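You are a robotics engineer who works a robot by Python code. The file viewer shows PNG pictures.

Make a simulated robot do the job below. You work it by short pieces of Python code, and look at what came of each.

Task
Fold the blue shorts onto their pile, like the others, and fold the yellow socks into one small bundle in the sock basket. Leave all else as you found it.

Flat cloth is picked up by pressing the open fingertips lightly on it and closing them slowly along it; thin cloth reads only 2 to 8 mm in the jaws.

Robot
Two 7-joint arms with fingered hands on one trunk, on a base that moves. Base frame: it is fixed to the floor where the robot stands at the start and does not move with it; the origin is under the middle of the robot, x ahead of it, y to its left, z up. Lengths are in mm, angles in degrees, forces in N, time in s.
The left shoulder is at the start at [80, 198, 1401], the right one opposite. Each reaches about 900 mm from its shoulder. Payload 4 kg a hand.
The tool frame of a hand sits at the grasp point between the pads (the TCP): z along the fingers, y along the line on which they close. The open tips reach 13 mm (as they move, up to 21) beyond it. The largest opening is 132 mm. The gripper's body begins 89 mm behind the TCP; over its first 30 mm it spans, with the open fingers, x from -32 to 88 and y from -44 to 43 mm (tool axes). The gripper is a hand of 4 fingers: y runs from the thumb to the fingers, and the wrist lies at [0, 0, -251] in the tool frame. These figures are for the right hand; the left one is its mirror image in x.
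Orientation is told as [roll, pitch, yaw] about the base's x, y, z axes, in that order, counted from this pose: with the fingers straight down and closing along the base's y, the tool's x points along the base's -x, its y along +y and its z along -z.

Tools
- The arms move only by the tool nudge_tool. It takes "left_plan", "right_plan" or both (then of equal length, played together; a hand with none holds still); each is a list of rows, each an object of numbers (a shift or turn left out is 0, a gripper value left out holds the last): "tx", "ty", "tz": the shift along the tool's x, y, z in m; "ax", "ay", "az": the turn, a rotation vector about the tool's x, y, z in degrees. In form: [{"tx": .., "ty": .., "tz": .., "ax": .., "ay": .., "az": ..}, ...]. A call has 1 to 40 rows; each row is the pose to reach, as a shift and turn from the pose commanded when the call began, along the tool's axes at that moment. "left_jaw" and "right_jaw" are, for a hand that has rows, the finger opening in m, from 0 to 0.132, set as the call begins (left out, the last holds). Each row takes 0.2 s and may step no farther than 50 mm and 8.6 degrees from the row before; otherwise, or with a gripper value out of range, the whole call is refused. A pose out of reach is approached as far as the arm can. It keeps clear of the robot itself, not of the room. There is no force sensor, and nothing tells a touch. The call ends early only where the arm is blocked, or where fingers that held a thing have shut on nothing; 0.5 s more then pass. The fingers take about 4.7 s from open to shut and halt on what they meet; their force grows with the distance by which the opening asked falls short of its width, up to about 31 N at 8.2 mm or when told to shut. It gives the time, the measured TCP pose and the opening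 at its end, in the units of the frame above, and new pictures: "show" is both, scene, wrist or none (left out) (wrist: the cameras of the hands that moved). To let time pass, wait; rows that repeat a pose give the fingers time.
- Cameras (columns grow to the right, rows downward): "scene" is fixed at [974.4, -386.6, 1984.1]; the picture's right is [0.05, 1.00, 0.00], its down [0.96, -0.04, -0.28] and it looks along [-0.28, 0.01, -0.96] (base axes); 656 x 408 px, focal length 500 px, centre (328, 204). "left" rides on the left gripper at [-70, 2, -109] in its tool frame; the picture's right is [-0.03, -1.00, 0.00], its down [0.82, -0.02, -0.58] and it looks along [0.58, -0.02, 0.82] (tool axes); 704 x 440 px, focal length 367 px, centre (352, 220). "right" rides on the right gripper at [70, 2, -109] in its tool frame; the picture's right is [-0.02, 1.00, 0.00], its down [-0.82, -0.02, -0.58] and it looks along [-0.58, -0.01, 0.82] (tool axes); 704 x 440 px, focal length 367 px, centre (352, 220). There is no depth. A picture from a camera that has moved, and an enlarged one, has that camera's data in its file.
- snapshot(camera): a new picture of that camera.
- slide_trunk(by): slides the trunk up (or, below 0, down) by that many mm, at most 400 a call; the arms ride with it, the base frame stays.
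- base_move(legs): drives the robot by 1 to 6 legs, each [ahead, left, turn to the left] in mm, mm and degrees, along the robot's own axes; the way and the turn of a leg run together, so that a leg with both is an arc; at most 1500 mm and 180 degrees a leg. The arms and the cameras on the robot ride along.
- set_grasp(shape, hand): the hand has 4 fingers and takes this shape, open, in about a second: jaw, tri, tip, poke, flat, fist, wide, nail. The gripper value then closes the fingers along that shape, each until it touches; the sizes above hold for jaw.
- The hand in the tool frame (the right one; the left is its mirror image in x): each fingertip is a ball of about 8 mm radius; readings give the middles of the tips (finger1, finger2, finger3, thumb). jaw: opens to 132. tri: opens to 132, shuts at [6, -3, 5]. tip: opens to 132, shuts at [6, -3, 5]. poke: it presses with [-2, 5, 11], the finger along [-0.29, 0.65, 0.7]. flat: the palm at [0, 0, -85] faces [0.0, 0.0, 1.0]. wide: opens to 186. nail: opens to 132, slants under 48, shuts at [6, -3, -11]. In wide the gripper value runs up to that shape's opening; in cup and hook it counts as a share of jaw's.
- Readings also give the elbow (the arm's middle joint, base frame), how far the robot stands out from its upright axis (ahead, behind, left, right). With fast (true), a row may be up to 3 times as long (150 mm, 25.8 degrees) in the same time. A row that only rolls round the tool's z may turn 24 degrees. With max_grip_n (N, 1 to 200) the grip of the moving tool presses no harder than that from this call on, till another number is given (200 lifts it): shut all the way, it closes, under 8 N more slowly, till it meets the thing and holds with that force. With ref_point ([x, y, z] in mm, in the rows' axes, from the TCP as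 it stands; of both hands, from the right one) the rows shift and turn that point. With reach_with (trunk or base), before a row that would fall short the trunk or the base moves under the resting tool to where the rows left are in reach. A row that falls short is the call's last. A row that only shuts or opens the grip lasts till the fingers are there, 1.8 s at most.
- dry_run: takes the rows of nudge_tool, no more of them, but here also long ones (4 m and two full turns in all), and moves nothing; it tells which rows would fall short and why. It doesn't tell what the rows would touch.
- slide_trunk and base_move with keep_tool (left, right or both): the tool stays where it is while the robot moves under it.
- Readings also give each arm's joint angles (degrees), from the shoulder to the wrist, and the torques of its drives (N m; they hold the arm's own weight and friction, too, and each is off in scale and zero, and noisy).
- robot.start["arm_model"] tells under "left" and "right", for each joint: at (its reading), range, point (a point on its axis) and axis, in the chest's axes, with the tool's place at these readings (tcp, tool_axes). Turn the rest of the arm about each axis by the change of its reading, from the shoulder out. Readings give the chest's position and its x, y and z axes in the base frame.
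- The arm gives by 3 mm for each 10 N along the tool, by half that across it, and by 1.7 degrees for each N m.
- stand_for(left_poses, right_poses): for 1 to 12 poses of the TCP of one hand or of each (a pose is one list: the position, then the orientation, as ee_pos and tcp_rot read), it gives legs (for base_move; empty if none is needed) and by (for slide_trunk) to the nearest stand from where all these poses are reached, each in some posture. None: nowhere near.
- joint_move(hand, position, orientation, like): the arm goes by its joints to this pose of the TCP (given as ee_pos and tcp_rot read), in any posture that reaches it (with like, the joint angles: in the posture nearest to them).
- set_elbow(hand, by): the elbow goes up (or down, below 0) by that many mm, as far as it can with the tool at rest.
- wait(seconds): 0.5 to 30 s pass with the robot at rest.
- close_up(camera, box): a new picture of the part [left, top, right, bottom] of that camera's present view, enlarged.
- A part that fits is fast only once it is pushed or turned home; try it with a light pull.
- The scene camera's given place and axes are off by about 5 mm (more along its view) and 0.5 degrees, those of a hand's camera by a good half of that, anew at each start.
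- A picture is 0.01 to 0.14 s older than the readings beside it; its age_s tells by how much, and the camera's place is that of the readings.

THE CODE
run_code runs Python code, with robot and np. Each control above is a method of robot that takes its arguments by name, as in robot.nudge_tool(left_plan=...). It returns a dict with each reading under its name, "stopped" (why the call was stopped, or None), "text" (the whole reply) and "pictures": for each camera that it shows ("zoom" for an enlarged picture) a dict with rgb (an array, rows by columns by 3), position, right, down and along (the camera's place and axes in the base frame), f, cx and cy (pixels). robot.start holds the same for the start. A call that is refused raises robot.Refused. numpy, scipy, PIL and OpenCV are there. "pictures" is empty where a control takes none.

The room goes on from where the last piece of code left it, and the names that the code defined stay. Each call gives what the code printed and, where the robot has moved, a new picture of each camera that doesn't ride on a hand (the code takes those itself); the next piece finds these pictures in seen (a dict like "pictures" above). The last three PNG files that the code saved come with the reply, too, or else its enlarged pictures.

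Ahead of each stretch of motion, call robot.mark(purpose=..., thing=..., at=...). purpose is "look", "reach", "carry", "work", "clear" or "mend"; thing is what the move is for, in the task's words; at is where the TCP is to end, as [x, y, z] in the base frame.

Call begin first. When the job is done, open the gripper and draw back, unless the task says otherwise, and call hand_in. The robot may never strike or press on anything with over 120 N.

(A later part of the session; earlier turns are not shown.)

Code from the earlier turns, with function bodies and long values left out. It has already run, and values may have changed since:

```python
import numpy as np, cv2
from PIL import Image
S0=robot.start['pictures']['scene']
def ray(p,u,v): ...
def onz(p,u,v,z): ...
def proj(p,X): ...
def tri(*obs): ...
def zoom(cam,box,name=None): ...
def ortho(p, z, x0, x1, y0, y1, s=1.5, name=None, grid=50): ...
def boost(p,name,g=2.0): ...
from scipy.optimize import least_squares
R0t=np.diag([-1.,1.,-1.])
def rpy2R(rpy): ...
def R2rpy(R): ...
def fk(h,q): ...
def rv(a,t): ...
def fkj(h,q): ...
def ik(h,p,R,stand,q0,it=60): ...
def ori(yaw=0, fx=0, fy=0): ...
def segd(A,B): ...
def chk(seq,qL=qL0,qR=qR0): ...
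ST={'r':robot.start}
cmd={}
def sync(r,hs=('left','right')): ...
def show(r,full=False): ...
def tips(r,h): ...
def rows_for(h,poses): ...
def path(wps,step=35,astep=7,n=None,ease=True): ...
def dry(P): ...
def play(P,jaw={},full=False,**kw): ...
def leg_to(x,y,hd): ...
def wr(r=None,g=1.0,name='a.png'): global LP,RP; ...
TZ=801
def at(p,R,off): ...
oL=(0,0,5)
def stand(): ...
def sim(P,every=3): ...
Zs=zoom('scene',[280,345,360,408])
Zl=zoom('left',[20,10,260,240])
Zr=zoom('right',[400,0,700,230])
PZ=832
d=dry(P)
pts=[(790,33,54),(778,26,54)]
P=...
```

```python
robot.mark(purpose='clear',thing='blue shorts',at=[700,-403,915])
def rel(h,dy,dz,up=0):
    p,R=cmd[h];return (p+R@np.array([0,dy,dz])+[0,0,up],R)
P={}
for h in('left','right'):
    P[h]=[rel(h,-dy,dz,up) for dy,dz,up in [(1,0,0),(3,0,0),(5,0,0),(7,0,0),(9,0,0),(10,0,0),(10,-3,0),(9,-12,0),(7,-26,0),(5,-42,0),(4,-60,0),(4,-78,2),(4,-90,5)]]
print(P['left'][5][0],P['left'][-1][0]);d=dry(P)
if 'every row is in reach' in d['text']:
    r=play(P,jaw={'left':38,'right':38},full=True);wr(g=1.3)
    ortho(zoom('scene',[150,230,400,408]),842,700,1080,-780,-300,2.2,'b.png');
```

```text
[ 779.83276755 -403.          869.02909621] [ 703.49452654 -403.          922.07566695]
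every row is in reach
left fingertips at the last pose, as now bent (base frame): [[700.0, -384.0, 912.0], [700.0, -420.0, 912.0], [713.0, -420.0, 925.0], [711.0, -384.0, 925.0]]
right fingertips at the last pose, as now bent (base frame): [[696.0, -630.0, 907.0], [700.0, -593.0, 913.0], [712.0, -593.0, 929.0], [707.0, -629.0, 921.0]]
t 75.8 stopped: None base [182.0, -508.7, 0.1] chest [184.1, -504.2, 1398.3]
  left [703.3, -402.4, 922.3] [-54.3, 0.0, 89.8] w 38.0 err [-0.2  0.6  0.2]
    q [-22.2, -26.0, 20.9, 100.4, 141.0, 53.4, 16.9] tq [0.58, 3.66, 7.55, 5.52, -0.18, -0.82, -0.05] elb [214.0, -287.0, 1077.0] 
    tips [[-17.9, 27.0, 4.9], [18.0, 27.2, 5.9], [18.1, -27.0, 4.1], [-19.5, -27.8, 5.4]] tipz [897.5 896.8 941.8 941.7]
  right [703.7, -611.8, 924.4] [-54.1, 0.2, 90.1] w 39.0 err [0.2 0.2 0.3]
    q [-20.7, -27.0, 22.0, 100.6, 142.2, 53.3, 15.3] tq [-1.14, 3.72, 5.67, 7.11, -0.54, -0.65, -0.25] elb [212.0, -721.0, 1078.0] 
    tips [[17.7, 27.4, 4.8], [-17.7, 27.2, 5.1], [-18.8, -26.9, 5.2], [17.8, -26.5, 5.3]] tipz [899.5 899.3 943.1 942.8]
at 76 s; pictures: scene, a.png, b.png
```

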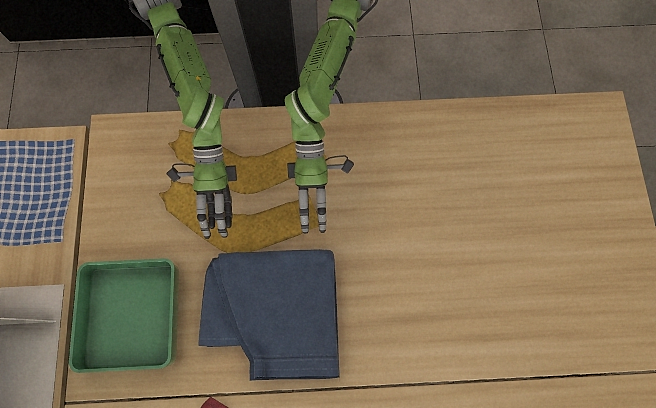

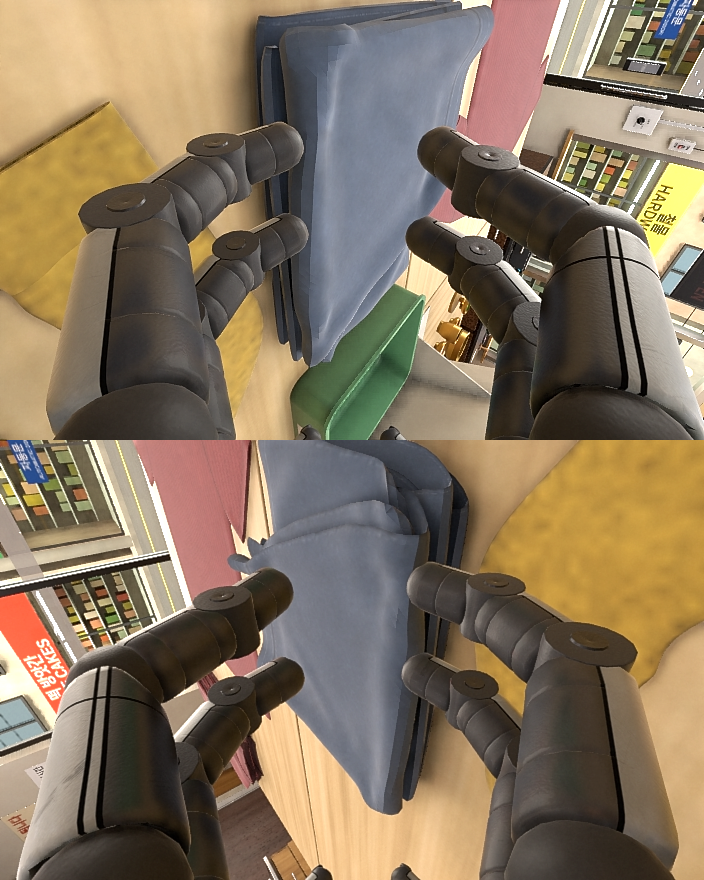

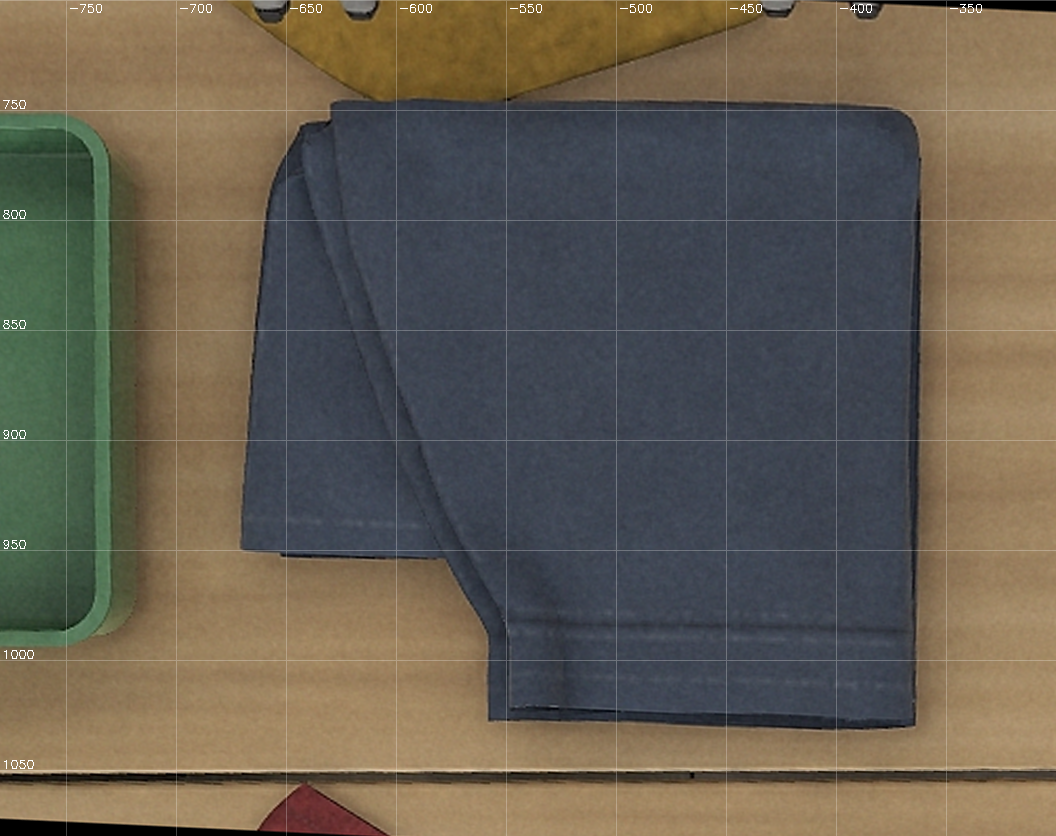

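```python
Zr=zoom('right',[205,80,325,160]);boost(Zr,'a.png',1.5)
Zs=zoom('scene',[235,345,295,390]);boost(Zs,'b.png',2)
# sock masks from the first picture (close-up Zsock taken at start is not kept, use S0)
im=ortho(S0,804,380,780,-830,-330,2,None,0).astype(int)
m=((im[...,0]-im[...,2])>75)&(im[...,2]<62)
m=cv2.morphologyEx(m.astype('u1'),cv2.MORPH_OPEN,np.ones((5,5),'u1'));m=cv2.morphologyEx(m,cv2.MORPH_CLOSE,np.ones((7,7),'u1'))
n,lab,stt,cen=cv2.connectedComponentsWithStats(m);ids=np.argsort(-stt[1:,4])[:2]+1;ids=sorted(ids,key=lambda i:cen[i][1])
def pts_of(i):
    c=max(cv2.findContours((lab==i).astype('u1'),cv2.RETR_EXTERNAL,cv2.CHAIN_APPROX_NONE)[0],key=len)[:,0]
    return np.c_[380+c[:,1]/2,-830+c[:,0]/2]
cA,cB=pts_of(ids[0]),pts_of(ids[1])
from scipy.spatial import cKDTree
T=cKDTree(cA);cb=cB.mean(0)
f=lambda v:T.query((cB-cb)@rv([0,0,1],v[2])[:2,:2].T+cb+v[:2])[0]
s=least_squares(f,np.r_[cA.mean(0)-cb,0.],diff_step=1e-2,x_scale=[1,1,.3]);print(s.x,f(s.x).mean(),f(s.x).max(),cb)
BA=lambda p:(np.array(p,float)-cb)@rv([0,0,1],s.x[2])[:2,:2].T+cb+s.x[:2]
o=ortho(S0,804,380,780,-830,-330,2,None,50)
for p in BA(cB): cv2.circle(o,(int((p[1]+830)*2),int((p[0]-380)*2)),1,(255,0,0),-1)
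Image.fromarray(o).save('c.png')
```

```text
[-149.91347171   22.87966888    5.04777061] 0.7953565518176772 3.6525012949230744 [ 650.52352008 -590.56791755]
at 76 s; pictures: a.png, b.png, c.png
```

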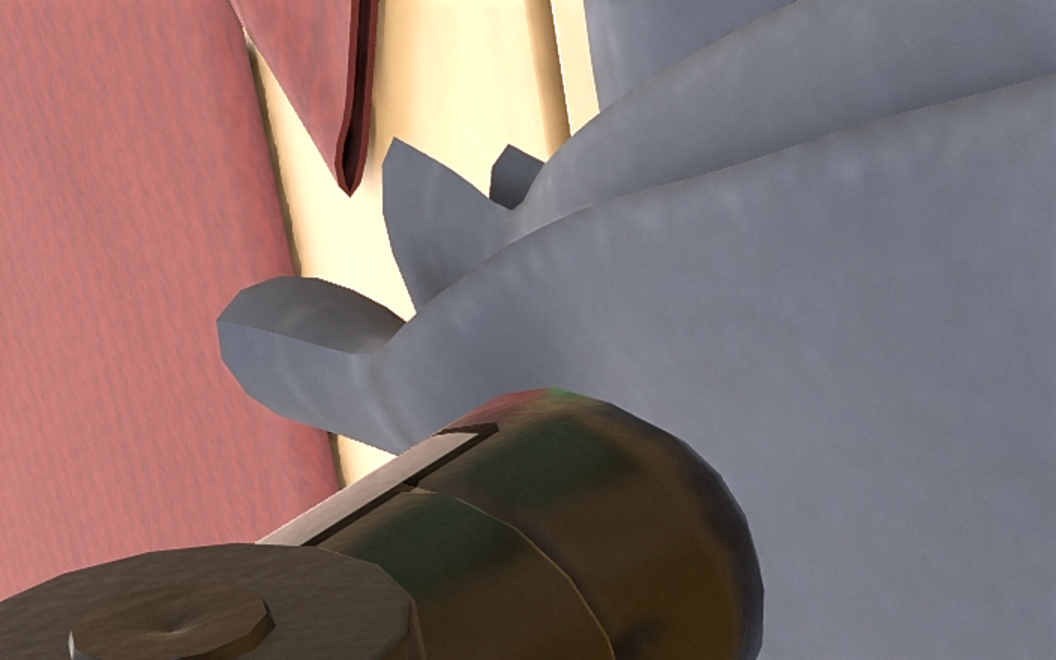

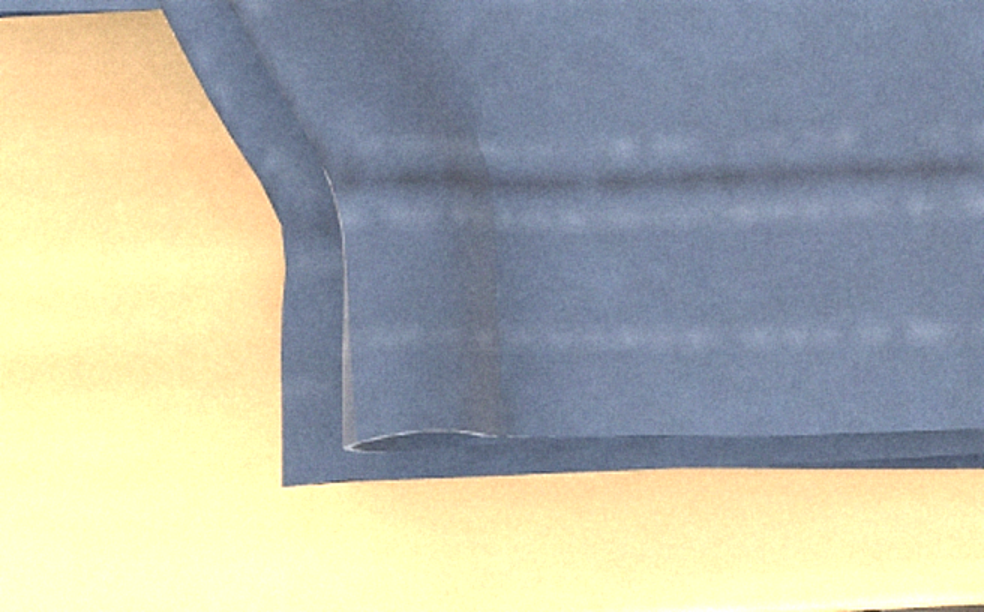

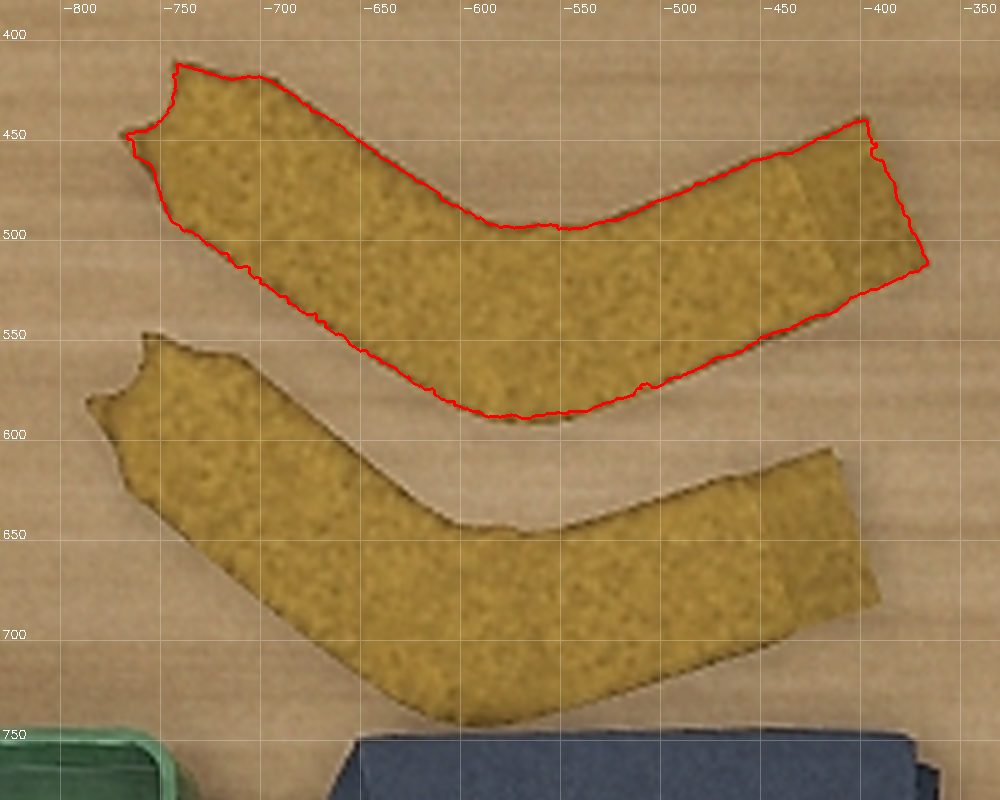

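```python
print('curl tip',tri((Zr,225/1.5,318/1.5),(Zs,345/1.5,449/1.5)))
print('lower corner',tri((Zr,395/1.5,139/1.5),(Zs,283/1.5,486/1.5)))
o,d=ray(Zr,510/1.5,146/1.5);print('pile corner',o+d*(1022-o[0])/d[0])
# hand-camera check of sock B's cuff
print(onz(LP,108,101,805),onz(LP,0,160,805))
gL=np.array([654,-434.]);gR=np.array([608,-727.])
yL,yR=105,52
P=path({'left':[((662,-420,905),ori(96,28)),((*gL,850),ori(yL))],'right':[((650,-675,908),ori(73,28)),((*gR,850),ori(yR))]},step=35,astep=7.5)
sim(P,3);d=dry(P)
```

```text
curl tip (array([1020.40346653, -542.64719703,  867.91778634]), [np.float64(2.4074876402424263), np.float64(2.4074876402423184)])
lower corner (array([1027.24143065, -557.89670219,  837.22451555]), [np.float64(1.3306245771180143), np.float64(1.3306245771180636)])
pile corner [1022.         -553.98106124  822.52829162]
[ 683.15104476 -385.20897303  805.        ] [ 639.62812667 -396.76744502  805.        ]
0 [-22. -26.  22. 101. 142.  59.  14.] 0 [ 216. -291. 1078.] | [-20. -28.  23. 101. 144.  58.  13.] 0 [ 213. -724. 1080.] clear 213
3 [-22. -25.  29.  99. 142.  86.   2.] 0 [ 245. -303. 1081.] | [-10. -29.  30. 103. 149.  84.  -0.] 0 [ 220. -713. 1085.] clear 242
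6 [-20. -16.  33.  87. 139. 108.  -5.] 0 [ 299. -323. 1087.] | [ -2. -26.  35.  95. 144. 107.  -6.] 0 [ 254. -706. 1088.] clear 265
9 [-18.  -4.  31.  71. 139. 119.  -8.] 0 [ 353. -339. 1097.] | [  3. -18.  36.  82. 138. 121.  -8.] 0 [ 296. -707. 1090.] clear 292
10 [-18.  -3.  31.  69. 139. 120.  -8.] 0 [ 361. -341. 1099.] | [  4. -17.  36.  80. 138. 122.  -8.] 0 [ 301. -708. 1091.] clear 297
every row is in reach
left fingertips at the last pose, as now bent (base frame): [[623.0, -423.0, 845.0], [633.0, -458.0, 845.0], [685.0, -444.0, 845.0], [675.0, -408.0, 845.0]]
right fingertips at the last pose, as now bent (base frame): [[576.0, -724.0, 845.0], [598.0, -696.0, 845.0], [641.0, -729.0, 845.0], [619.0, -757.0, 845.0]]
at 76 s; pictures: scene
```

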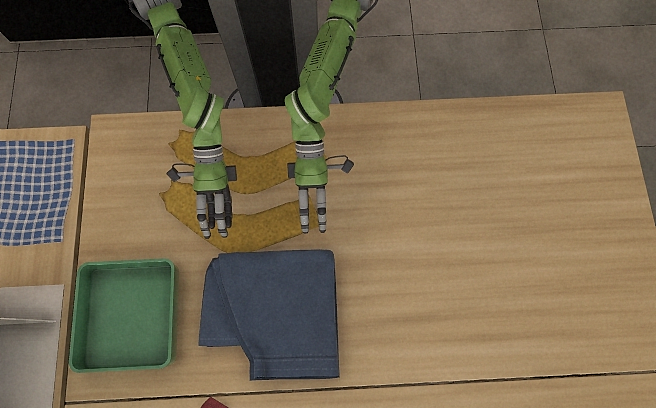

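```python
robot.mark(purpose='reach',thing='yellow socks',at=[654,-434,850])
r=play(P,jaw={'left':42,'right':42},full=True);wr(g=1.1)
Image.fromarray(np.hstack([ortho(RP,804,400,760,-830,-580,2,None,20),ortho(LP,804,400,760,-580,-330,2,None,20)])).save('b.png')
```

```text
t 78.5 stopped: None base [182.0, -508.7, 0.1] chest [185.9, -504.7, 1398.3]
  left [653.8, -433.2, 849.4] [0.0, -0.1, 105.0] w 41.8 err [-0.2  0.8 -0.6]
    q [-18.2, -2.8, 30.8, 69.3, 139.0, 120.0, -7.9] tq [0.32, 8.85, 10.89, 5.27, 0.06, -0.03, -0.04] elb [360.0, -338.0, 1099.0] 
    tips [[-18.6, 29.1, 4.8], [18.0, 29.9, 5.2], [18.5, -29.8, 5.2], [-18.5, -28.7, 4.9]] tipz [844.6 844.2 844.2 844.5]
  right [608.7, -726.8, 850.2] [-0.1, 0.2, 52.0] w 42.5 err [0.7 0.2 0.2]
    q [4.2, -17.6, 36.1, 80.5, 137.4, 122.7, -8.5] tq [-1.64, 6.92, 7.09, 6.33, -0.25, 0.02, -0.2] elb [300.0, -704.0, 1091.0] 
    tips [[17.8, 29.1, 4.7], [-17.6, 28.8, 4.9], [-18.5, -28.6, 5.1], [17.8, -29.1, 5.3]] tipz [845.5 845.2 845.1 845. ]
at 78 s; pictures: scene, a.png, b.png
```

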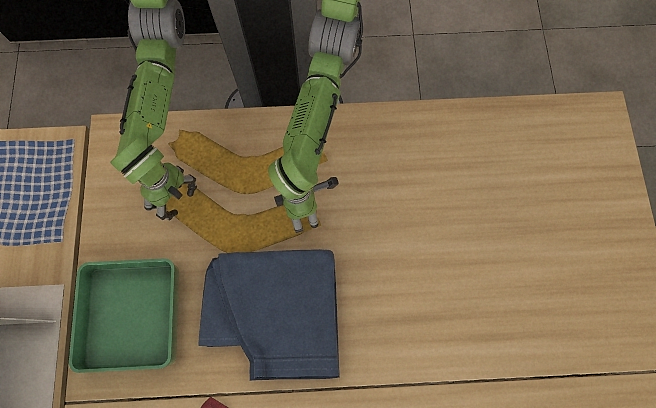

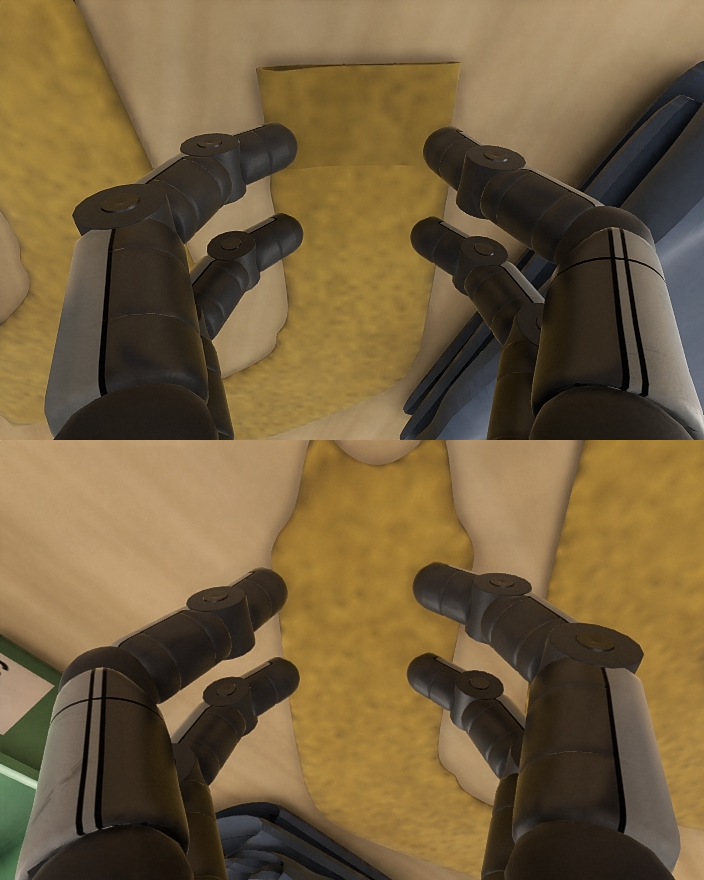

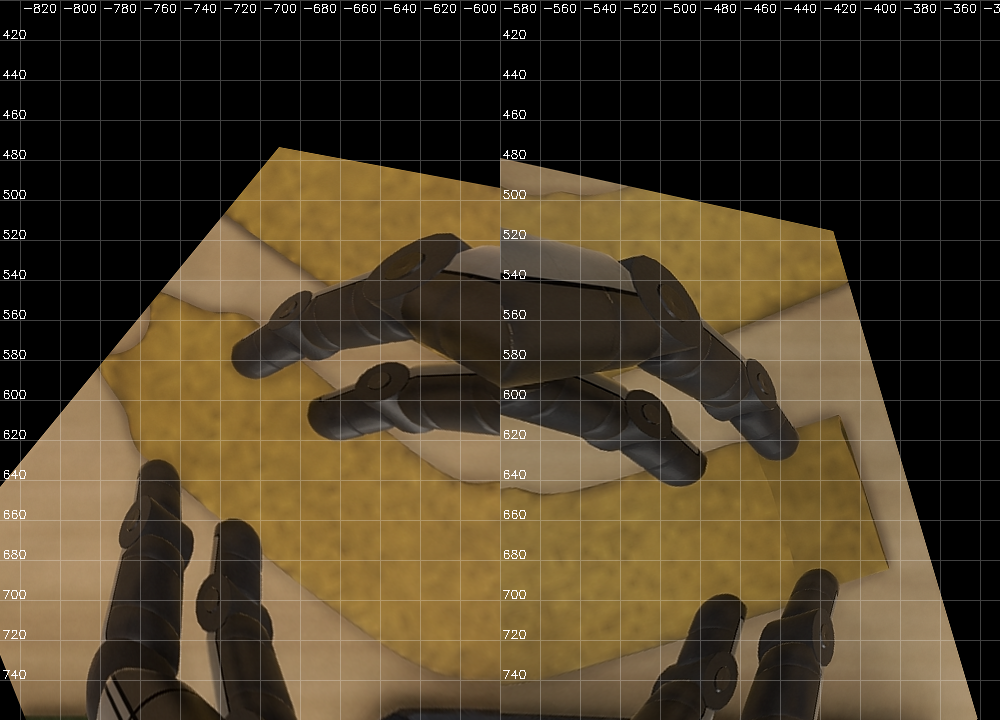

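```python
Zl=zoom('right',[0,170,140,340]);Image.fromarray(np.rot90(np.clip(Zl['rgb']*1.6,0,255).astype('u1'),2)).save('b.png')
gL=np.array([653,-428.]);gR=np.array([604,-730.]);yL,yR=107,52
robot.mark(purpose='reach',thing='yellow socks',at=[653,-428,813])
P=path({'left':[((*gL,825),ori(yL)),((*gL,812.5),ori(yL))],'right':[((*gR,825),ori(yR)),((*gR,812.5),ori(yR))]},step=12)
r=play(P,full=True)
```

```text
t 80.1 stopped: None base [182.0, -508.7, 0.1] chest [183.2, -504.1, 1398.6]
  left [653.2, -427.8, 815.4] [0.1, 0.0, 107.1] w 42.0 err [0.2 0.2 2.9]
    q [-17.4, -0.3, 25.5, 66.5, 143.5, 111.9, -2.2] tq [0.2, 7.79, 7.95, 3.27, 0.24, -0.02, -0.01] elb [361.0, -337.0, 1094.0] 
    tips [[-18.6, 29.1, 4.8], [18.0, 29.9, 5.2], [18.5, -29.8, 5.2], [-18.5, -28.7, 4.9]] tipz [810.7 810.3 810.1 810.4]
  right [604.2, -729.7, 815.2] [-0.1, 0.0, 52.1] w 43.0 err [0.2 0.3 2.7]
    q [4.9, -15.5, 30.9, 78.0, 142.2, 114.3, -4.6] tq [-0.66, 5.46, 4.91, 3.79, -0.32, -0.25, -0.21] elb [298.0, -704.0, 1084.0] 
    tips [[17.8, 29.1, 4.7], [-17.6, 28.8, 4.9], [-18.5, -28.6, 5.1], [17.8, -29.1, 5.3]] tipz [810.4 810.2 810.1 810. ]
at 80 s; pictures: scene, b.png
```

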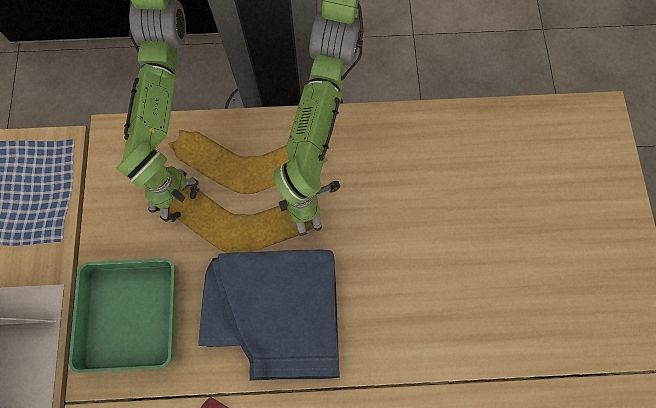

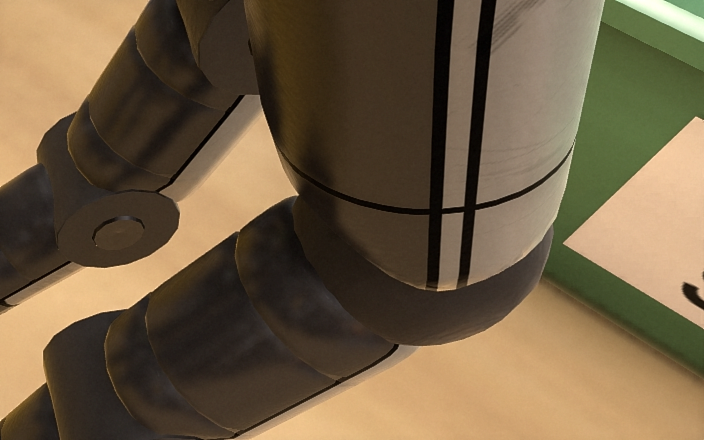

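```python
P={'left':[((*gL,813),ori(yL))]*10,'right':[((*gR,813),ori(yR))]*10}
r=play(P,jaw={'left':0,'right':0},full=True);wr(g=1.3)
```

```text
t 85.3 stopped: None base [182.0, -508.7, 0.1] chest [184.3, -504.4, 1398.3]
  left [653.6, -427.8, 815.4] [0.0, 0.1, 107.1] w 0.0 err [0.6 0.2 2.4]
    q [-17.4, -0.5, 25.6, 66.8, 143.6, 111.9, -2.2] tq [0.06, 6.78, 7.83, 3.3, 0.03, 0.12, -0.05] elb [360.0, -337.0, 1094.0] 
    tips [[-18.0, 10.6, 3.7], [18.8, 9.0, 5.6], [17.8, -5.8, 5.1], [-19.6, -6.4, 5.4]] tipz [811.7 809.8 810.3 810. ]
  right [605.0, -730.2, 815.4] [-0.2, -0.1, 52.1] w 0.0 err [ 1.  -0.2  2.4]
    q [5.0, -15.6, 30.9, 78.2, 142.2, 114.3, -4.6] tq [-1.15, 4.63, 4.92, 4.25, -0.15, 0.08, -0.25] elb [298.0, -704.0, 1084.0] 
    tips [[18.0, 11.9, 4.6], [-18.4, 10.7, 4.6], [-17.8, -3.6, 5.4], [17.9, -4.1, 6.7]] tipz [810.7 810.8 810.  808.7]
at 86 s; pictures: scene, a.png
```

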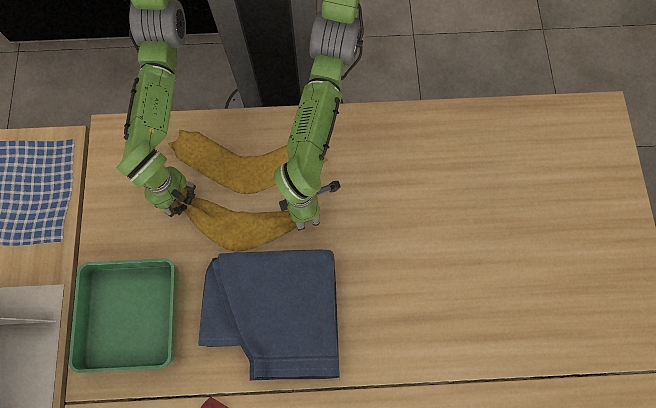

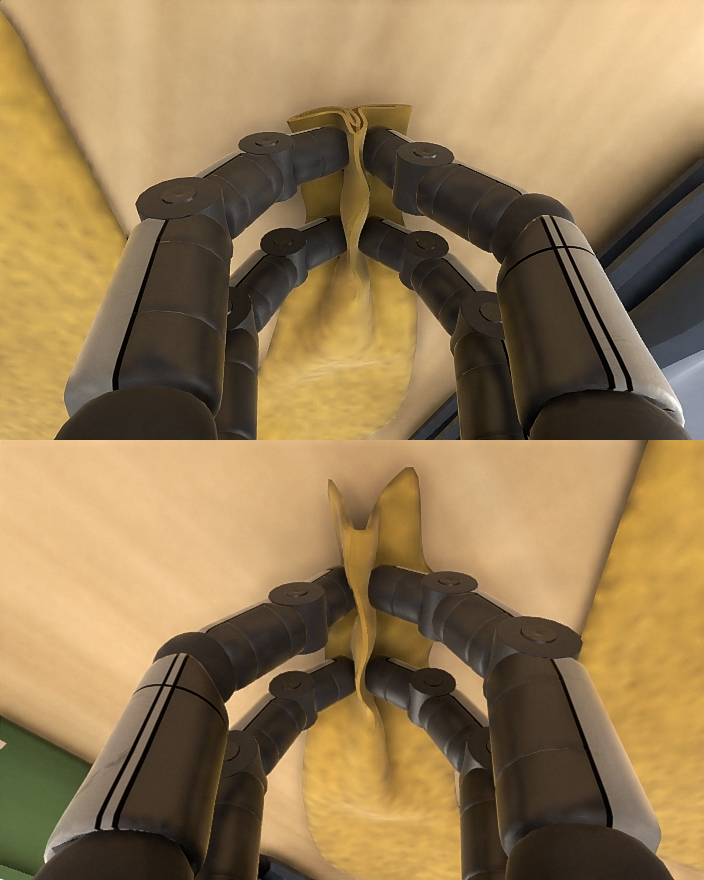

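```python
tL_,tR_=BA(gL),BA(gR);print(tL_,tR_)
def mix(a,b,f,z,y0): return ((*(a+(b-a)*f),z),ori(y0+5*f))
W=[(0.0,830),(0.12,868),(0.5,890),(0.85,872),(0.97,840),(1.0,826)]
P=path({'left':[mix(gL,tL_,f,z,yL) for f,z in W],'right':[mix(gR,tR_,f,z,yR) for f,z in W]},step=20)
sim(P,4);d=dry(P)
if 'every row is in reach' in d['text']:
    robot.mark(purpose='carry',thing='yellow socks',at=[*map(float,tL_),826])
    r=play(P,full=True);wr(g=1.2)
    ortho(zoom('scene',[140,100,360,270]),806,380,780,-830,-330,2,'b.png');
```

```text
[ 488.77317513 -405.53292437] [ 466.53507335 -710.67300176]
0 [-17.  -1.  27.  67. 143. 114.  -4.] 0 [ 359. -339. 1094.] | [  4. -16.  32.  79. 141. 116.  -5.] 0 [ 298. -708. 1086.] clear 306
4 [-18. -14.  38.  79. 133. 130. -11.] 0 [ 321. -329. 1097.] | [  4. -27.  42.  88. 133. 130. -14.] 0 [ 265. -705. 1096.] clear 306
8 [-21. -29.  40.  93. 132. 131.  -7.] 0 [ 249. -305. 1094.] | [  3. -40.  42. 100. 134. 129. -14.] 0 [ 199. -702. 1103.] clear 306
12 [-23. -33.  31.  98. 140. 118.   5.] 0 [ 207. -287. 1088.] | [  2. -42.  33. 102. 142. 114.  -6.] 0 [ 162. -702. 1102.] clear 306
13 [-23. -33.  30.  97. 141. 116.   6.] 0 [ 206. -286. 1088.] | [  2. -41.  32. 102. 143. 113.  -6.] 0 [ 160. -702. 1101.] clear 306
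every row is in reach
left fingertips at the last pose, as now bent (base frame): [[472.0, -392.0, 822.0], [487.0, -425.0, 821.0], [501.0, -419.0, 821.0], [487.0, -385.0, 821.0]]
right fingertips at the last pose, as now bent (base frame): [[447.0, -719.0, 820.0], [468.0, -689.0, 820.0], [480.0, -697.0, 820.0], [461.0, -727.0, 819.0]]
t 91.3 stopped: None base [182.0, -508.7, 0.1] chest [183.6, -504.3, 1398.3]
  left [488.2, -404.9, 826.2] [0.0, 0.1, 111.9] w 0.0 err [-0.6  0.6  0.2]
    q [-23.7, -32.5, 30.1, 97.3, 141.1, 116.5, 6.5] tq [0.19, 1.57, 7.17, 4.91, 0.03, 0.07, -0.02] elb [206.0, -282.0, 1088.0] 
    tips [[-17.9, 10.2, 3.4], [18.8, 9.0, 5.6], [17.8, -5.8, 5.1], [-19.6, -6.4, 5.4]] tipz [822.8 820.6 821.1 820.8]
  right [466.8, -710.4, 826.0] [-0.2, -0.1, 57.1] w 0.0 err [0.3 0.3 0. ]
    q [2.6, -41.5, 31.7, 102.2, 143.1, 112.5, -6.3] tq [-0.98, 0.5, 4.27, 5.89, -0.11, -0.04, -0.16] elb [159.0, -697.0, 1101.0] 
    tips [[18.0, 11.9, 4.6], [-18.4, 10.7, 4.6], [-17.8, -3.6, 5.4], [17.9, -4.1, 6.7]] tipz [821.3 821.4 820.6 819.3]
at 93 s; pictures: scene, a.png, b.png
```

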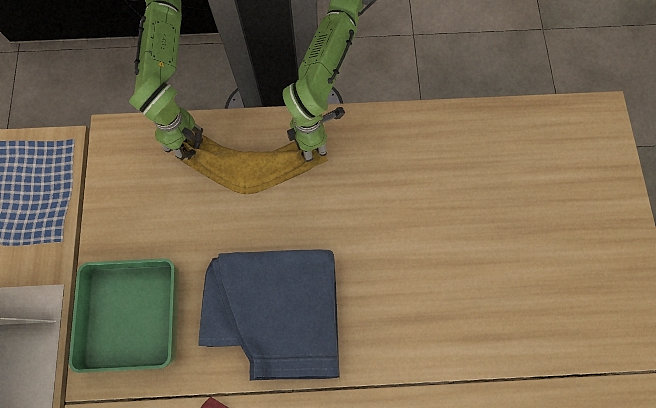

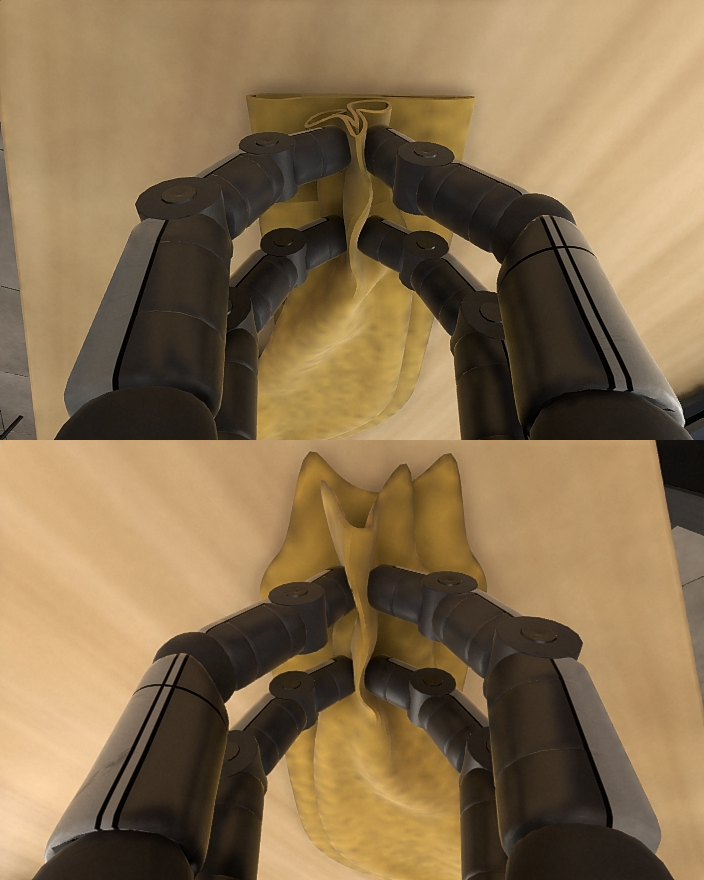

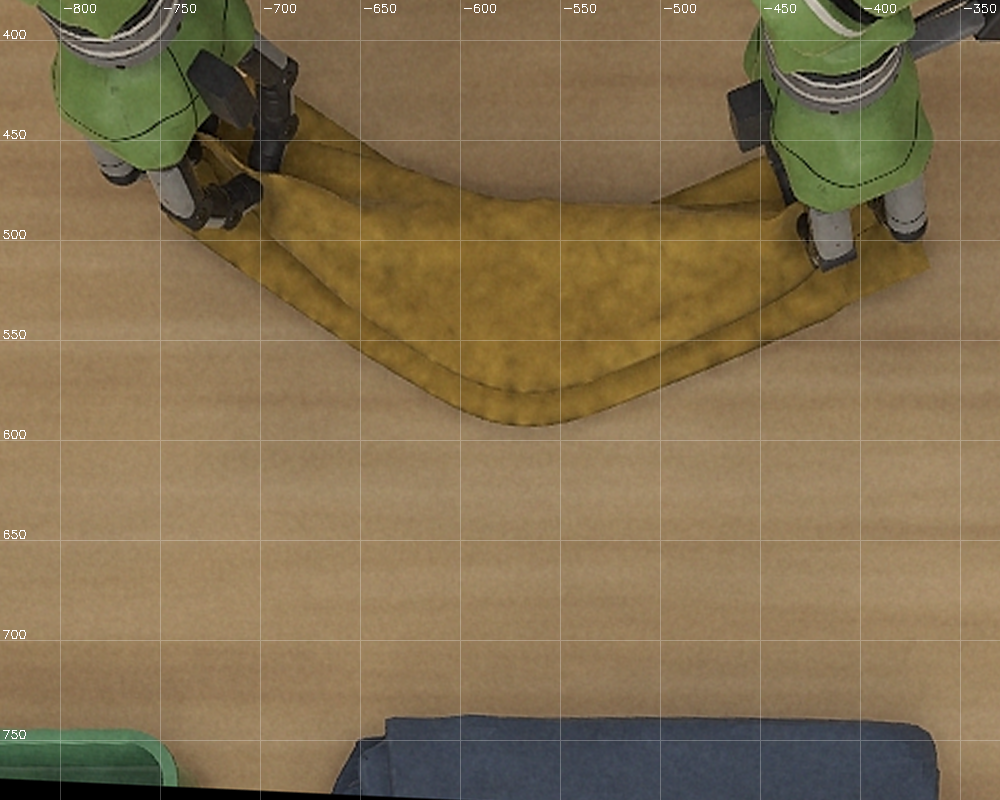

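```python
eL=tL_+[4,1];eR=tR_+[3,-1]
robot.mark(purpose='carry',thing='yellow socks',at=[*map(float,eL),817])
r=play({'left':[((*(tL_+eL)/2,820),ori(yL+5)),((*eL,816.3),ori(yL+5))],'right':[((*(tR_+eR)/2,820),ori(yR+5)),((*eR,816.3),ori(yR+5))]})
robot.mark(purpose='clear',thing='yellow socks',at=[*map(float,eL),865])
zs=[816.3]*8+[817,821,832,848,860,866]
r=play({'left':[((*eL,z),ori(yL+5)) for z in zs],'right':[((*eR,z),ori(yR+5)) for z in zs]},jaw={'left':44,'right':44},full=True);wr(g=1.2)
ortho(zoom('scene',[140,100,360,270]),806,380,780,-830,-330,2,'b.png');
```

```text
t 94.3 stopped: None base [182.0, -508.7, 0.1] chest [182.6, -504.2, 1398.5]
  left [491.7, -403.9, 817.7] [0.0, 0.1, 111.9] w 0.0 err [-1.1  0.6  1.4]
  right [469.5, -710.7, 817.5] [-0.2, -0.1, 57.1] w 0.0 err [-0.   1.   1.2]
t 98.3 stopped: None base [182.0, -508.7, 0.1] chest [183.6, -504.3, 1398.2]
  left [492.6, -403.7, 865.6] [0.0, 0.1, 111.9] w 44.0 err [-0.2  0.8 -0.4]
    q [-23.1, -35.0, 36.0, 100.2, 135.5, 126.1, 0.3] tq [0.05, 2.09, 7.7, 4.74, 0.05, 0.09, -0.06] elb [210.0, -284.0, 1094.0] 
    tips [[-18.3, 29.3, 3.8], [18.8, 30.4, 6.6], [18.5, -30.6, 5.1], [-18.2, -30.2, 5.4]] tipz [861.8 859.  860.5 860.2]
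  right [470.4, -711.3, 865.6] [-0.2, -0.1, 57.1] w 44.5 err [ 0.9  0.4 -0.4]
    q [2.8, -44.2, 37.3, 105.6, 138.0, 121.8, -11.7] tq [-1.17, 0.6, 4.96, 5.97, -0.08, -0.04, -0.19] elb [162.0, -697.0, 1107.0] 
    tips [[17.0, 29.2, 5.5], [-18.0, 29.9, 5.3], [-17.3, -30.0, 5.6], [17.8, -30.0, 5.4]] tipz [860.  860.2 860.1 860.3]
at 98 s; pictures: scene, a.png, b.png
```

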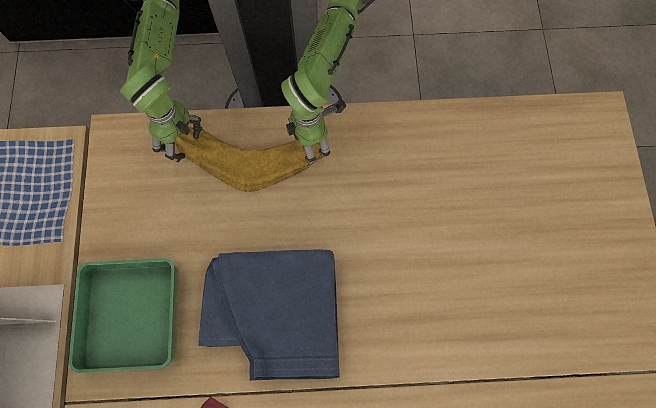

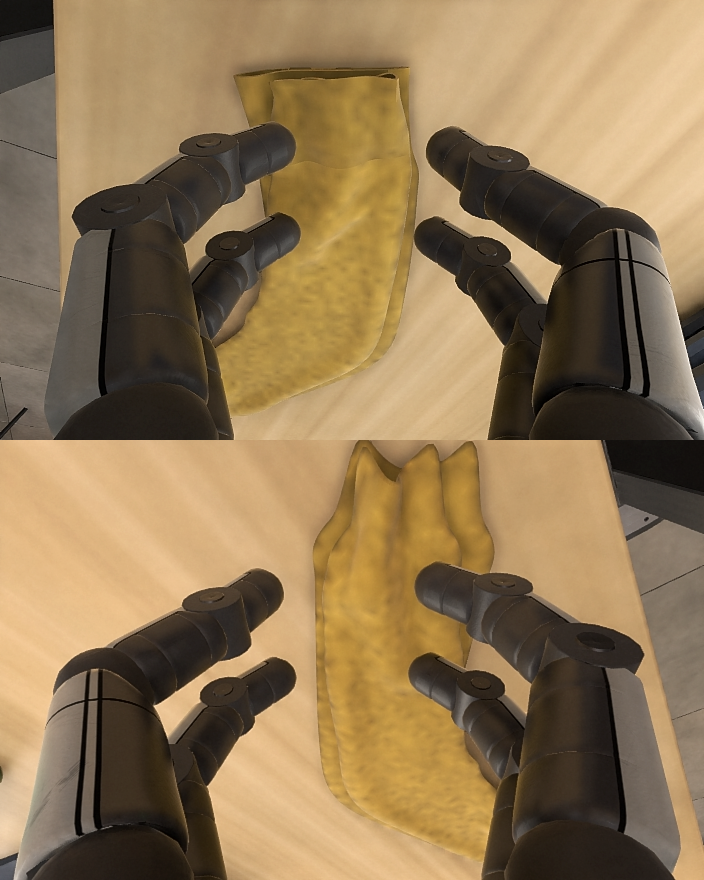

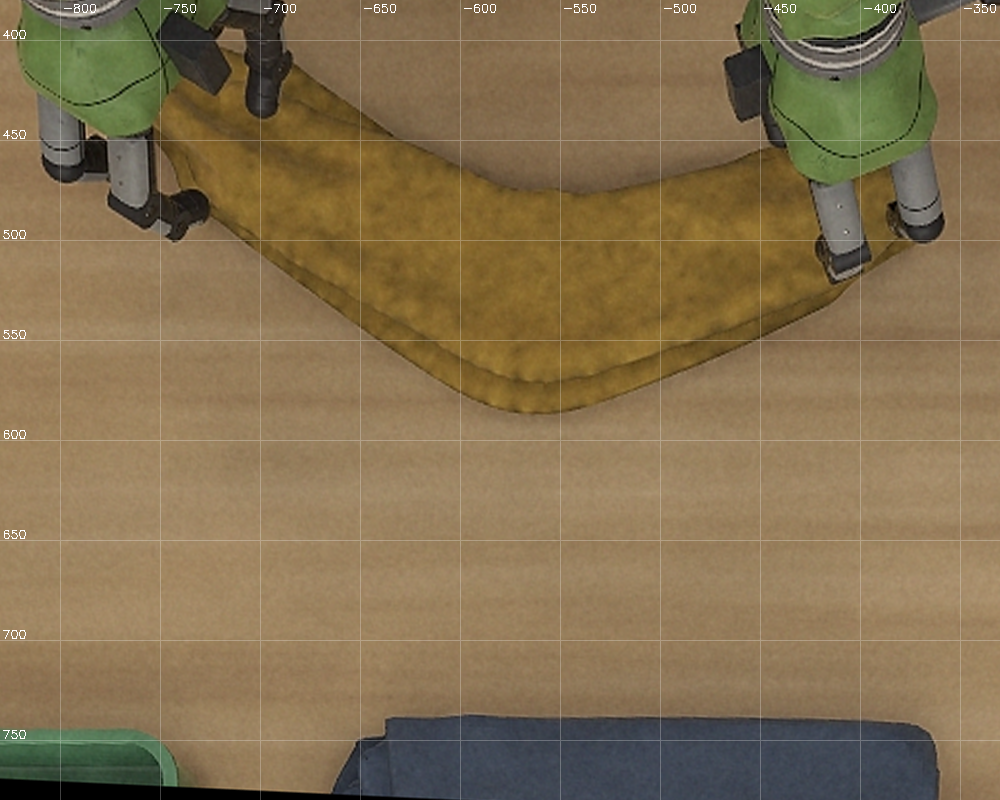

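```python
def ori2(yaw,lean): return rv([0,0,1],yaw)@rv([1,0,0],lean)@R0t
H=np.array([530,-563.]);yH=-5.5
P=path({'left':[((497,-330,905),ori(106)),((500,-260,930),ori(100))],'right':[((497,-640,872),ori(28)),((*H,848),ori(yH))]},step=30,astep=7.5)
sim(P,4);d=dry(P)
# look ahead at the fold path on my model
u=np.array([0.32,-0.947]);q=np.array(ST['r']['right_joint angles'])
for s_,h,l in [(0,15,0),(0,120,5),(0,215,25),(50,180,35),(120,130,42),(180,70,45),(225,25,48)]:
    p,R=at((*(H+u*s_),TZ+h),ori2(yH,l),oL);q,e,W=ik('right',p,R,stand(),q);print(q.round(),round(e),W[3].round(),W[5].round())
if 'every row is in reach' in d['text']:
    robot.mark(purpose='reach',thing='yellow socks',at=[530,-563,848])
    r=play(P,jaw={'right':50},full=True);wr(g=1.2)
    Image.fromarray(np.hstack([ortho(RP,806,380,680,-800,-330,2,None,20)])).save('b.png')
```

```text
0 [-20. -36.  37. 101. 135. 127.  -4.] 0 [ 206. -289. 1095.] | [ -0. -43.  37. 105. 137. 123.  -6.] 0 [ 166. -706. 1106.] clear 309
4 [ -5. -43.  46. 102. 130. 134. -29.] 0 [ 194. -305. 1109.] | [-16. -35.  34. 103. 134. 128.  32.] 0 [ 203. -722. 1093.] clear 310
8 [  9. -46.  53. 100. 128. 138. -50.] 0 [ 201. -320. 1119.] | [-26. -23.  28.  97. 135. 127.  69.] 0 [ 248. -713. 1080.] clear 306
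10 [ 12. -46.  55.  99. 127. 138. -55.] 0 [ 205. -322. 1122.] | [-28. -20.  26.  95. 136. 126.  79.] 0 [ 260. -707. 1077.] clear 304
every row is in reach
left fingertips at the last pose, as now bent (base frame): [[467.0, -247.0, 925.0], [474.0, -282.0, 924.0], [533.0, -272.0, 925.0], [526.0, -235.0, 925.0]]
right fingertips at the last pose, as now bent (base frame): [[516.0, -531.0, 842.0], [551.0, -534.0, 842.0], [546.0, -594.0, 842.0], [510.0, -591.0, 842.0]]
[-28. -19.  23.  92. 140. 119.  83.] 0 [ 259. -708. 1075.] [ 530. -563. 1072.]
[-24. -26.  38. 101. 129. 143.  66.] 0 [ 259. -707. 1091.] [ 528. -585. 1176.]
[ -7. -33.  48. 109. 141. 156.  50.] 0 [ 250. -707. 1106.] [ 520. -671. 1248.]
[ 11. -29.  39. 106. 157. 150.  39.] 0 [ 246. -702. 1092.] [ 532. -757. 1191.]
[ 26. -20.  34.  90. 161. 150.  21.] 0 [ 278. -712. 1086.] [ 552. -847. 1121.]
[ 34.  11. -12.  96. 161. 149.  11.] 1 [ 317. -741. 1065.] [ 571. -914. 1053.]
[ 39.  17.  -6.  73. 161. 145.   3.] 17 [ 356. -779. 1081.] [ 590. -965. 1012.]
STOPPED time: 101.0
left_ee_pos: [497.9, -286.9, 920.7]
left_tcp_rot: [0.0, 0.1, 102.3]
left_width: 44.0
left_shape: jaw
left_fingertips: [[-18.3, 29.3, 3.8], [18.8, 30.4, 6.6], [18.5, -30.6, 5.1], [-18.2, -30.2, 5.4]]
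left_joint angles: [4.7, -42.4, 47.0, 104.6, 125.8, 140.5, -46.9]
left_joint torques: [0.36, 0.74, 8.04, 5.1, 0.06, 0.05, 0.0]
left_elbow: [199.0, -312.0, 1106.0]
right_ee_pos: [515.6, -594.4, 861.5]
right_tcp_rot: [-0.2, 0.2, 8.8]
right_width: 50.5
right_shape: jaw
right_fingertips: [[18.6, 33.7, 4.5], [-17.1, 32.0, 5.2], [-18.2, -33.1, 4.9], [17.8, -32.8, 4.5]]
right_joint angles: [-23.0, -29.4, 34.7, 96.8, 134.0, 128.2, 58.5]
right_joint torques: [-1.05, 4.49, 5.63, 5.94, -0.06, -0.01, -0.24]
right_elbow: [235.0, -714.0, 1084.0]
left joints allow a turn about the tool's z of: [140.0, -230.0]
right joints allow a turn about the tool's z of: [120.0, -240.0]
trunk travel left (down, up): [-804.0, 36.0]
robot x, y, heading: [182.1, -508.7, 0.1]
stands out: [390.0, 280.0, 310.0, 300.0]
chest position: [183.3, -504.4, 1394.4]
chest axes: [[1.0, 0.003, -0.0002], [-0.003, 1.0, 0.0002], [0.0002, -0.0002, 1.0]]
stopped in row 10 (left hand): the arm was blocked (arm near the robot's body); the commanded pose is now the measured one
t 101.0 stopped: stopped in row 10 (left hand): the arm was blocked (arm near the robot's body); the commanded pose is now the measured one base [182.1, -508.7, 0.1] chest [183.3, -504.4, 1394.4]
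  left [497.9, -286.9, 920.7] [0.0, 0.1, 102.3] w 44.0 err [0. 0. 0.]
    q [4.7, -42.4, 47.0, 104.6, 125.8, 140.5, -46.9] tq [0.36, 0.74, 8.04, 5.1, 0.06, 0.05, 0.0] elb [199.0, -312.0, 1106.0] 
    tips [[-18.3, 29.3, 3.8], [18.8, 30.4, 6.6], [18.5, -30.6, 5.1], [-18.2, -30.2, 5.4]] tipz [916.9 914.1 915.6 915.3]
  right [515.6, -594.4, 861.5] [-0.2, 0.2, 8.8] w 50.5 err [0. 0. 0.]
    q [-23.0, -29.4, 34.7, 96.8, 134.0, 128.2, 58.5] tq [-1.05, 4.49, 5.63, 5.94, -0.06, -0.01, -0.24] elb [235.0, -714.0, 1084.0] 
    tips [[18.6, 33.7, 4.5], [-17.1, 32.0, 5.2], [-18.2, -33.1, 4.9], [17.8, -32.8, 4.5]] tipz [856.9 856.1 856.7 857.2]
at 101 s; pictures: scene, a.png, b.png
```

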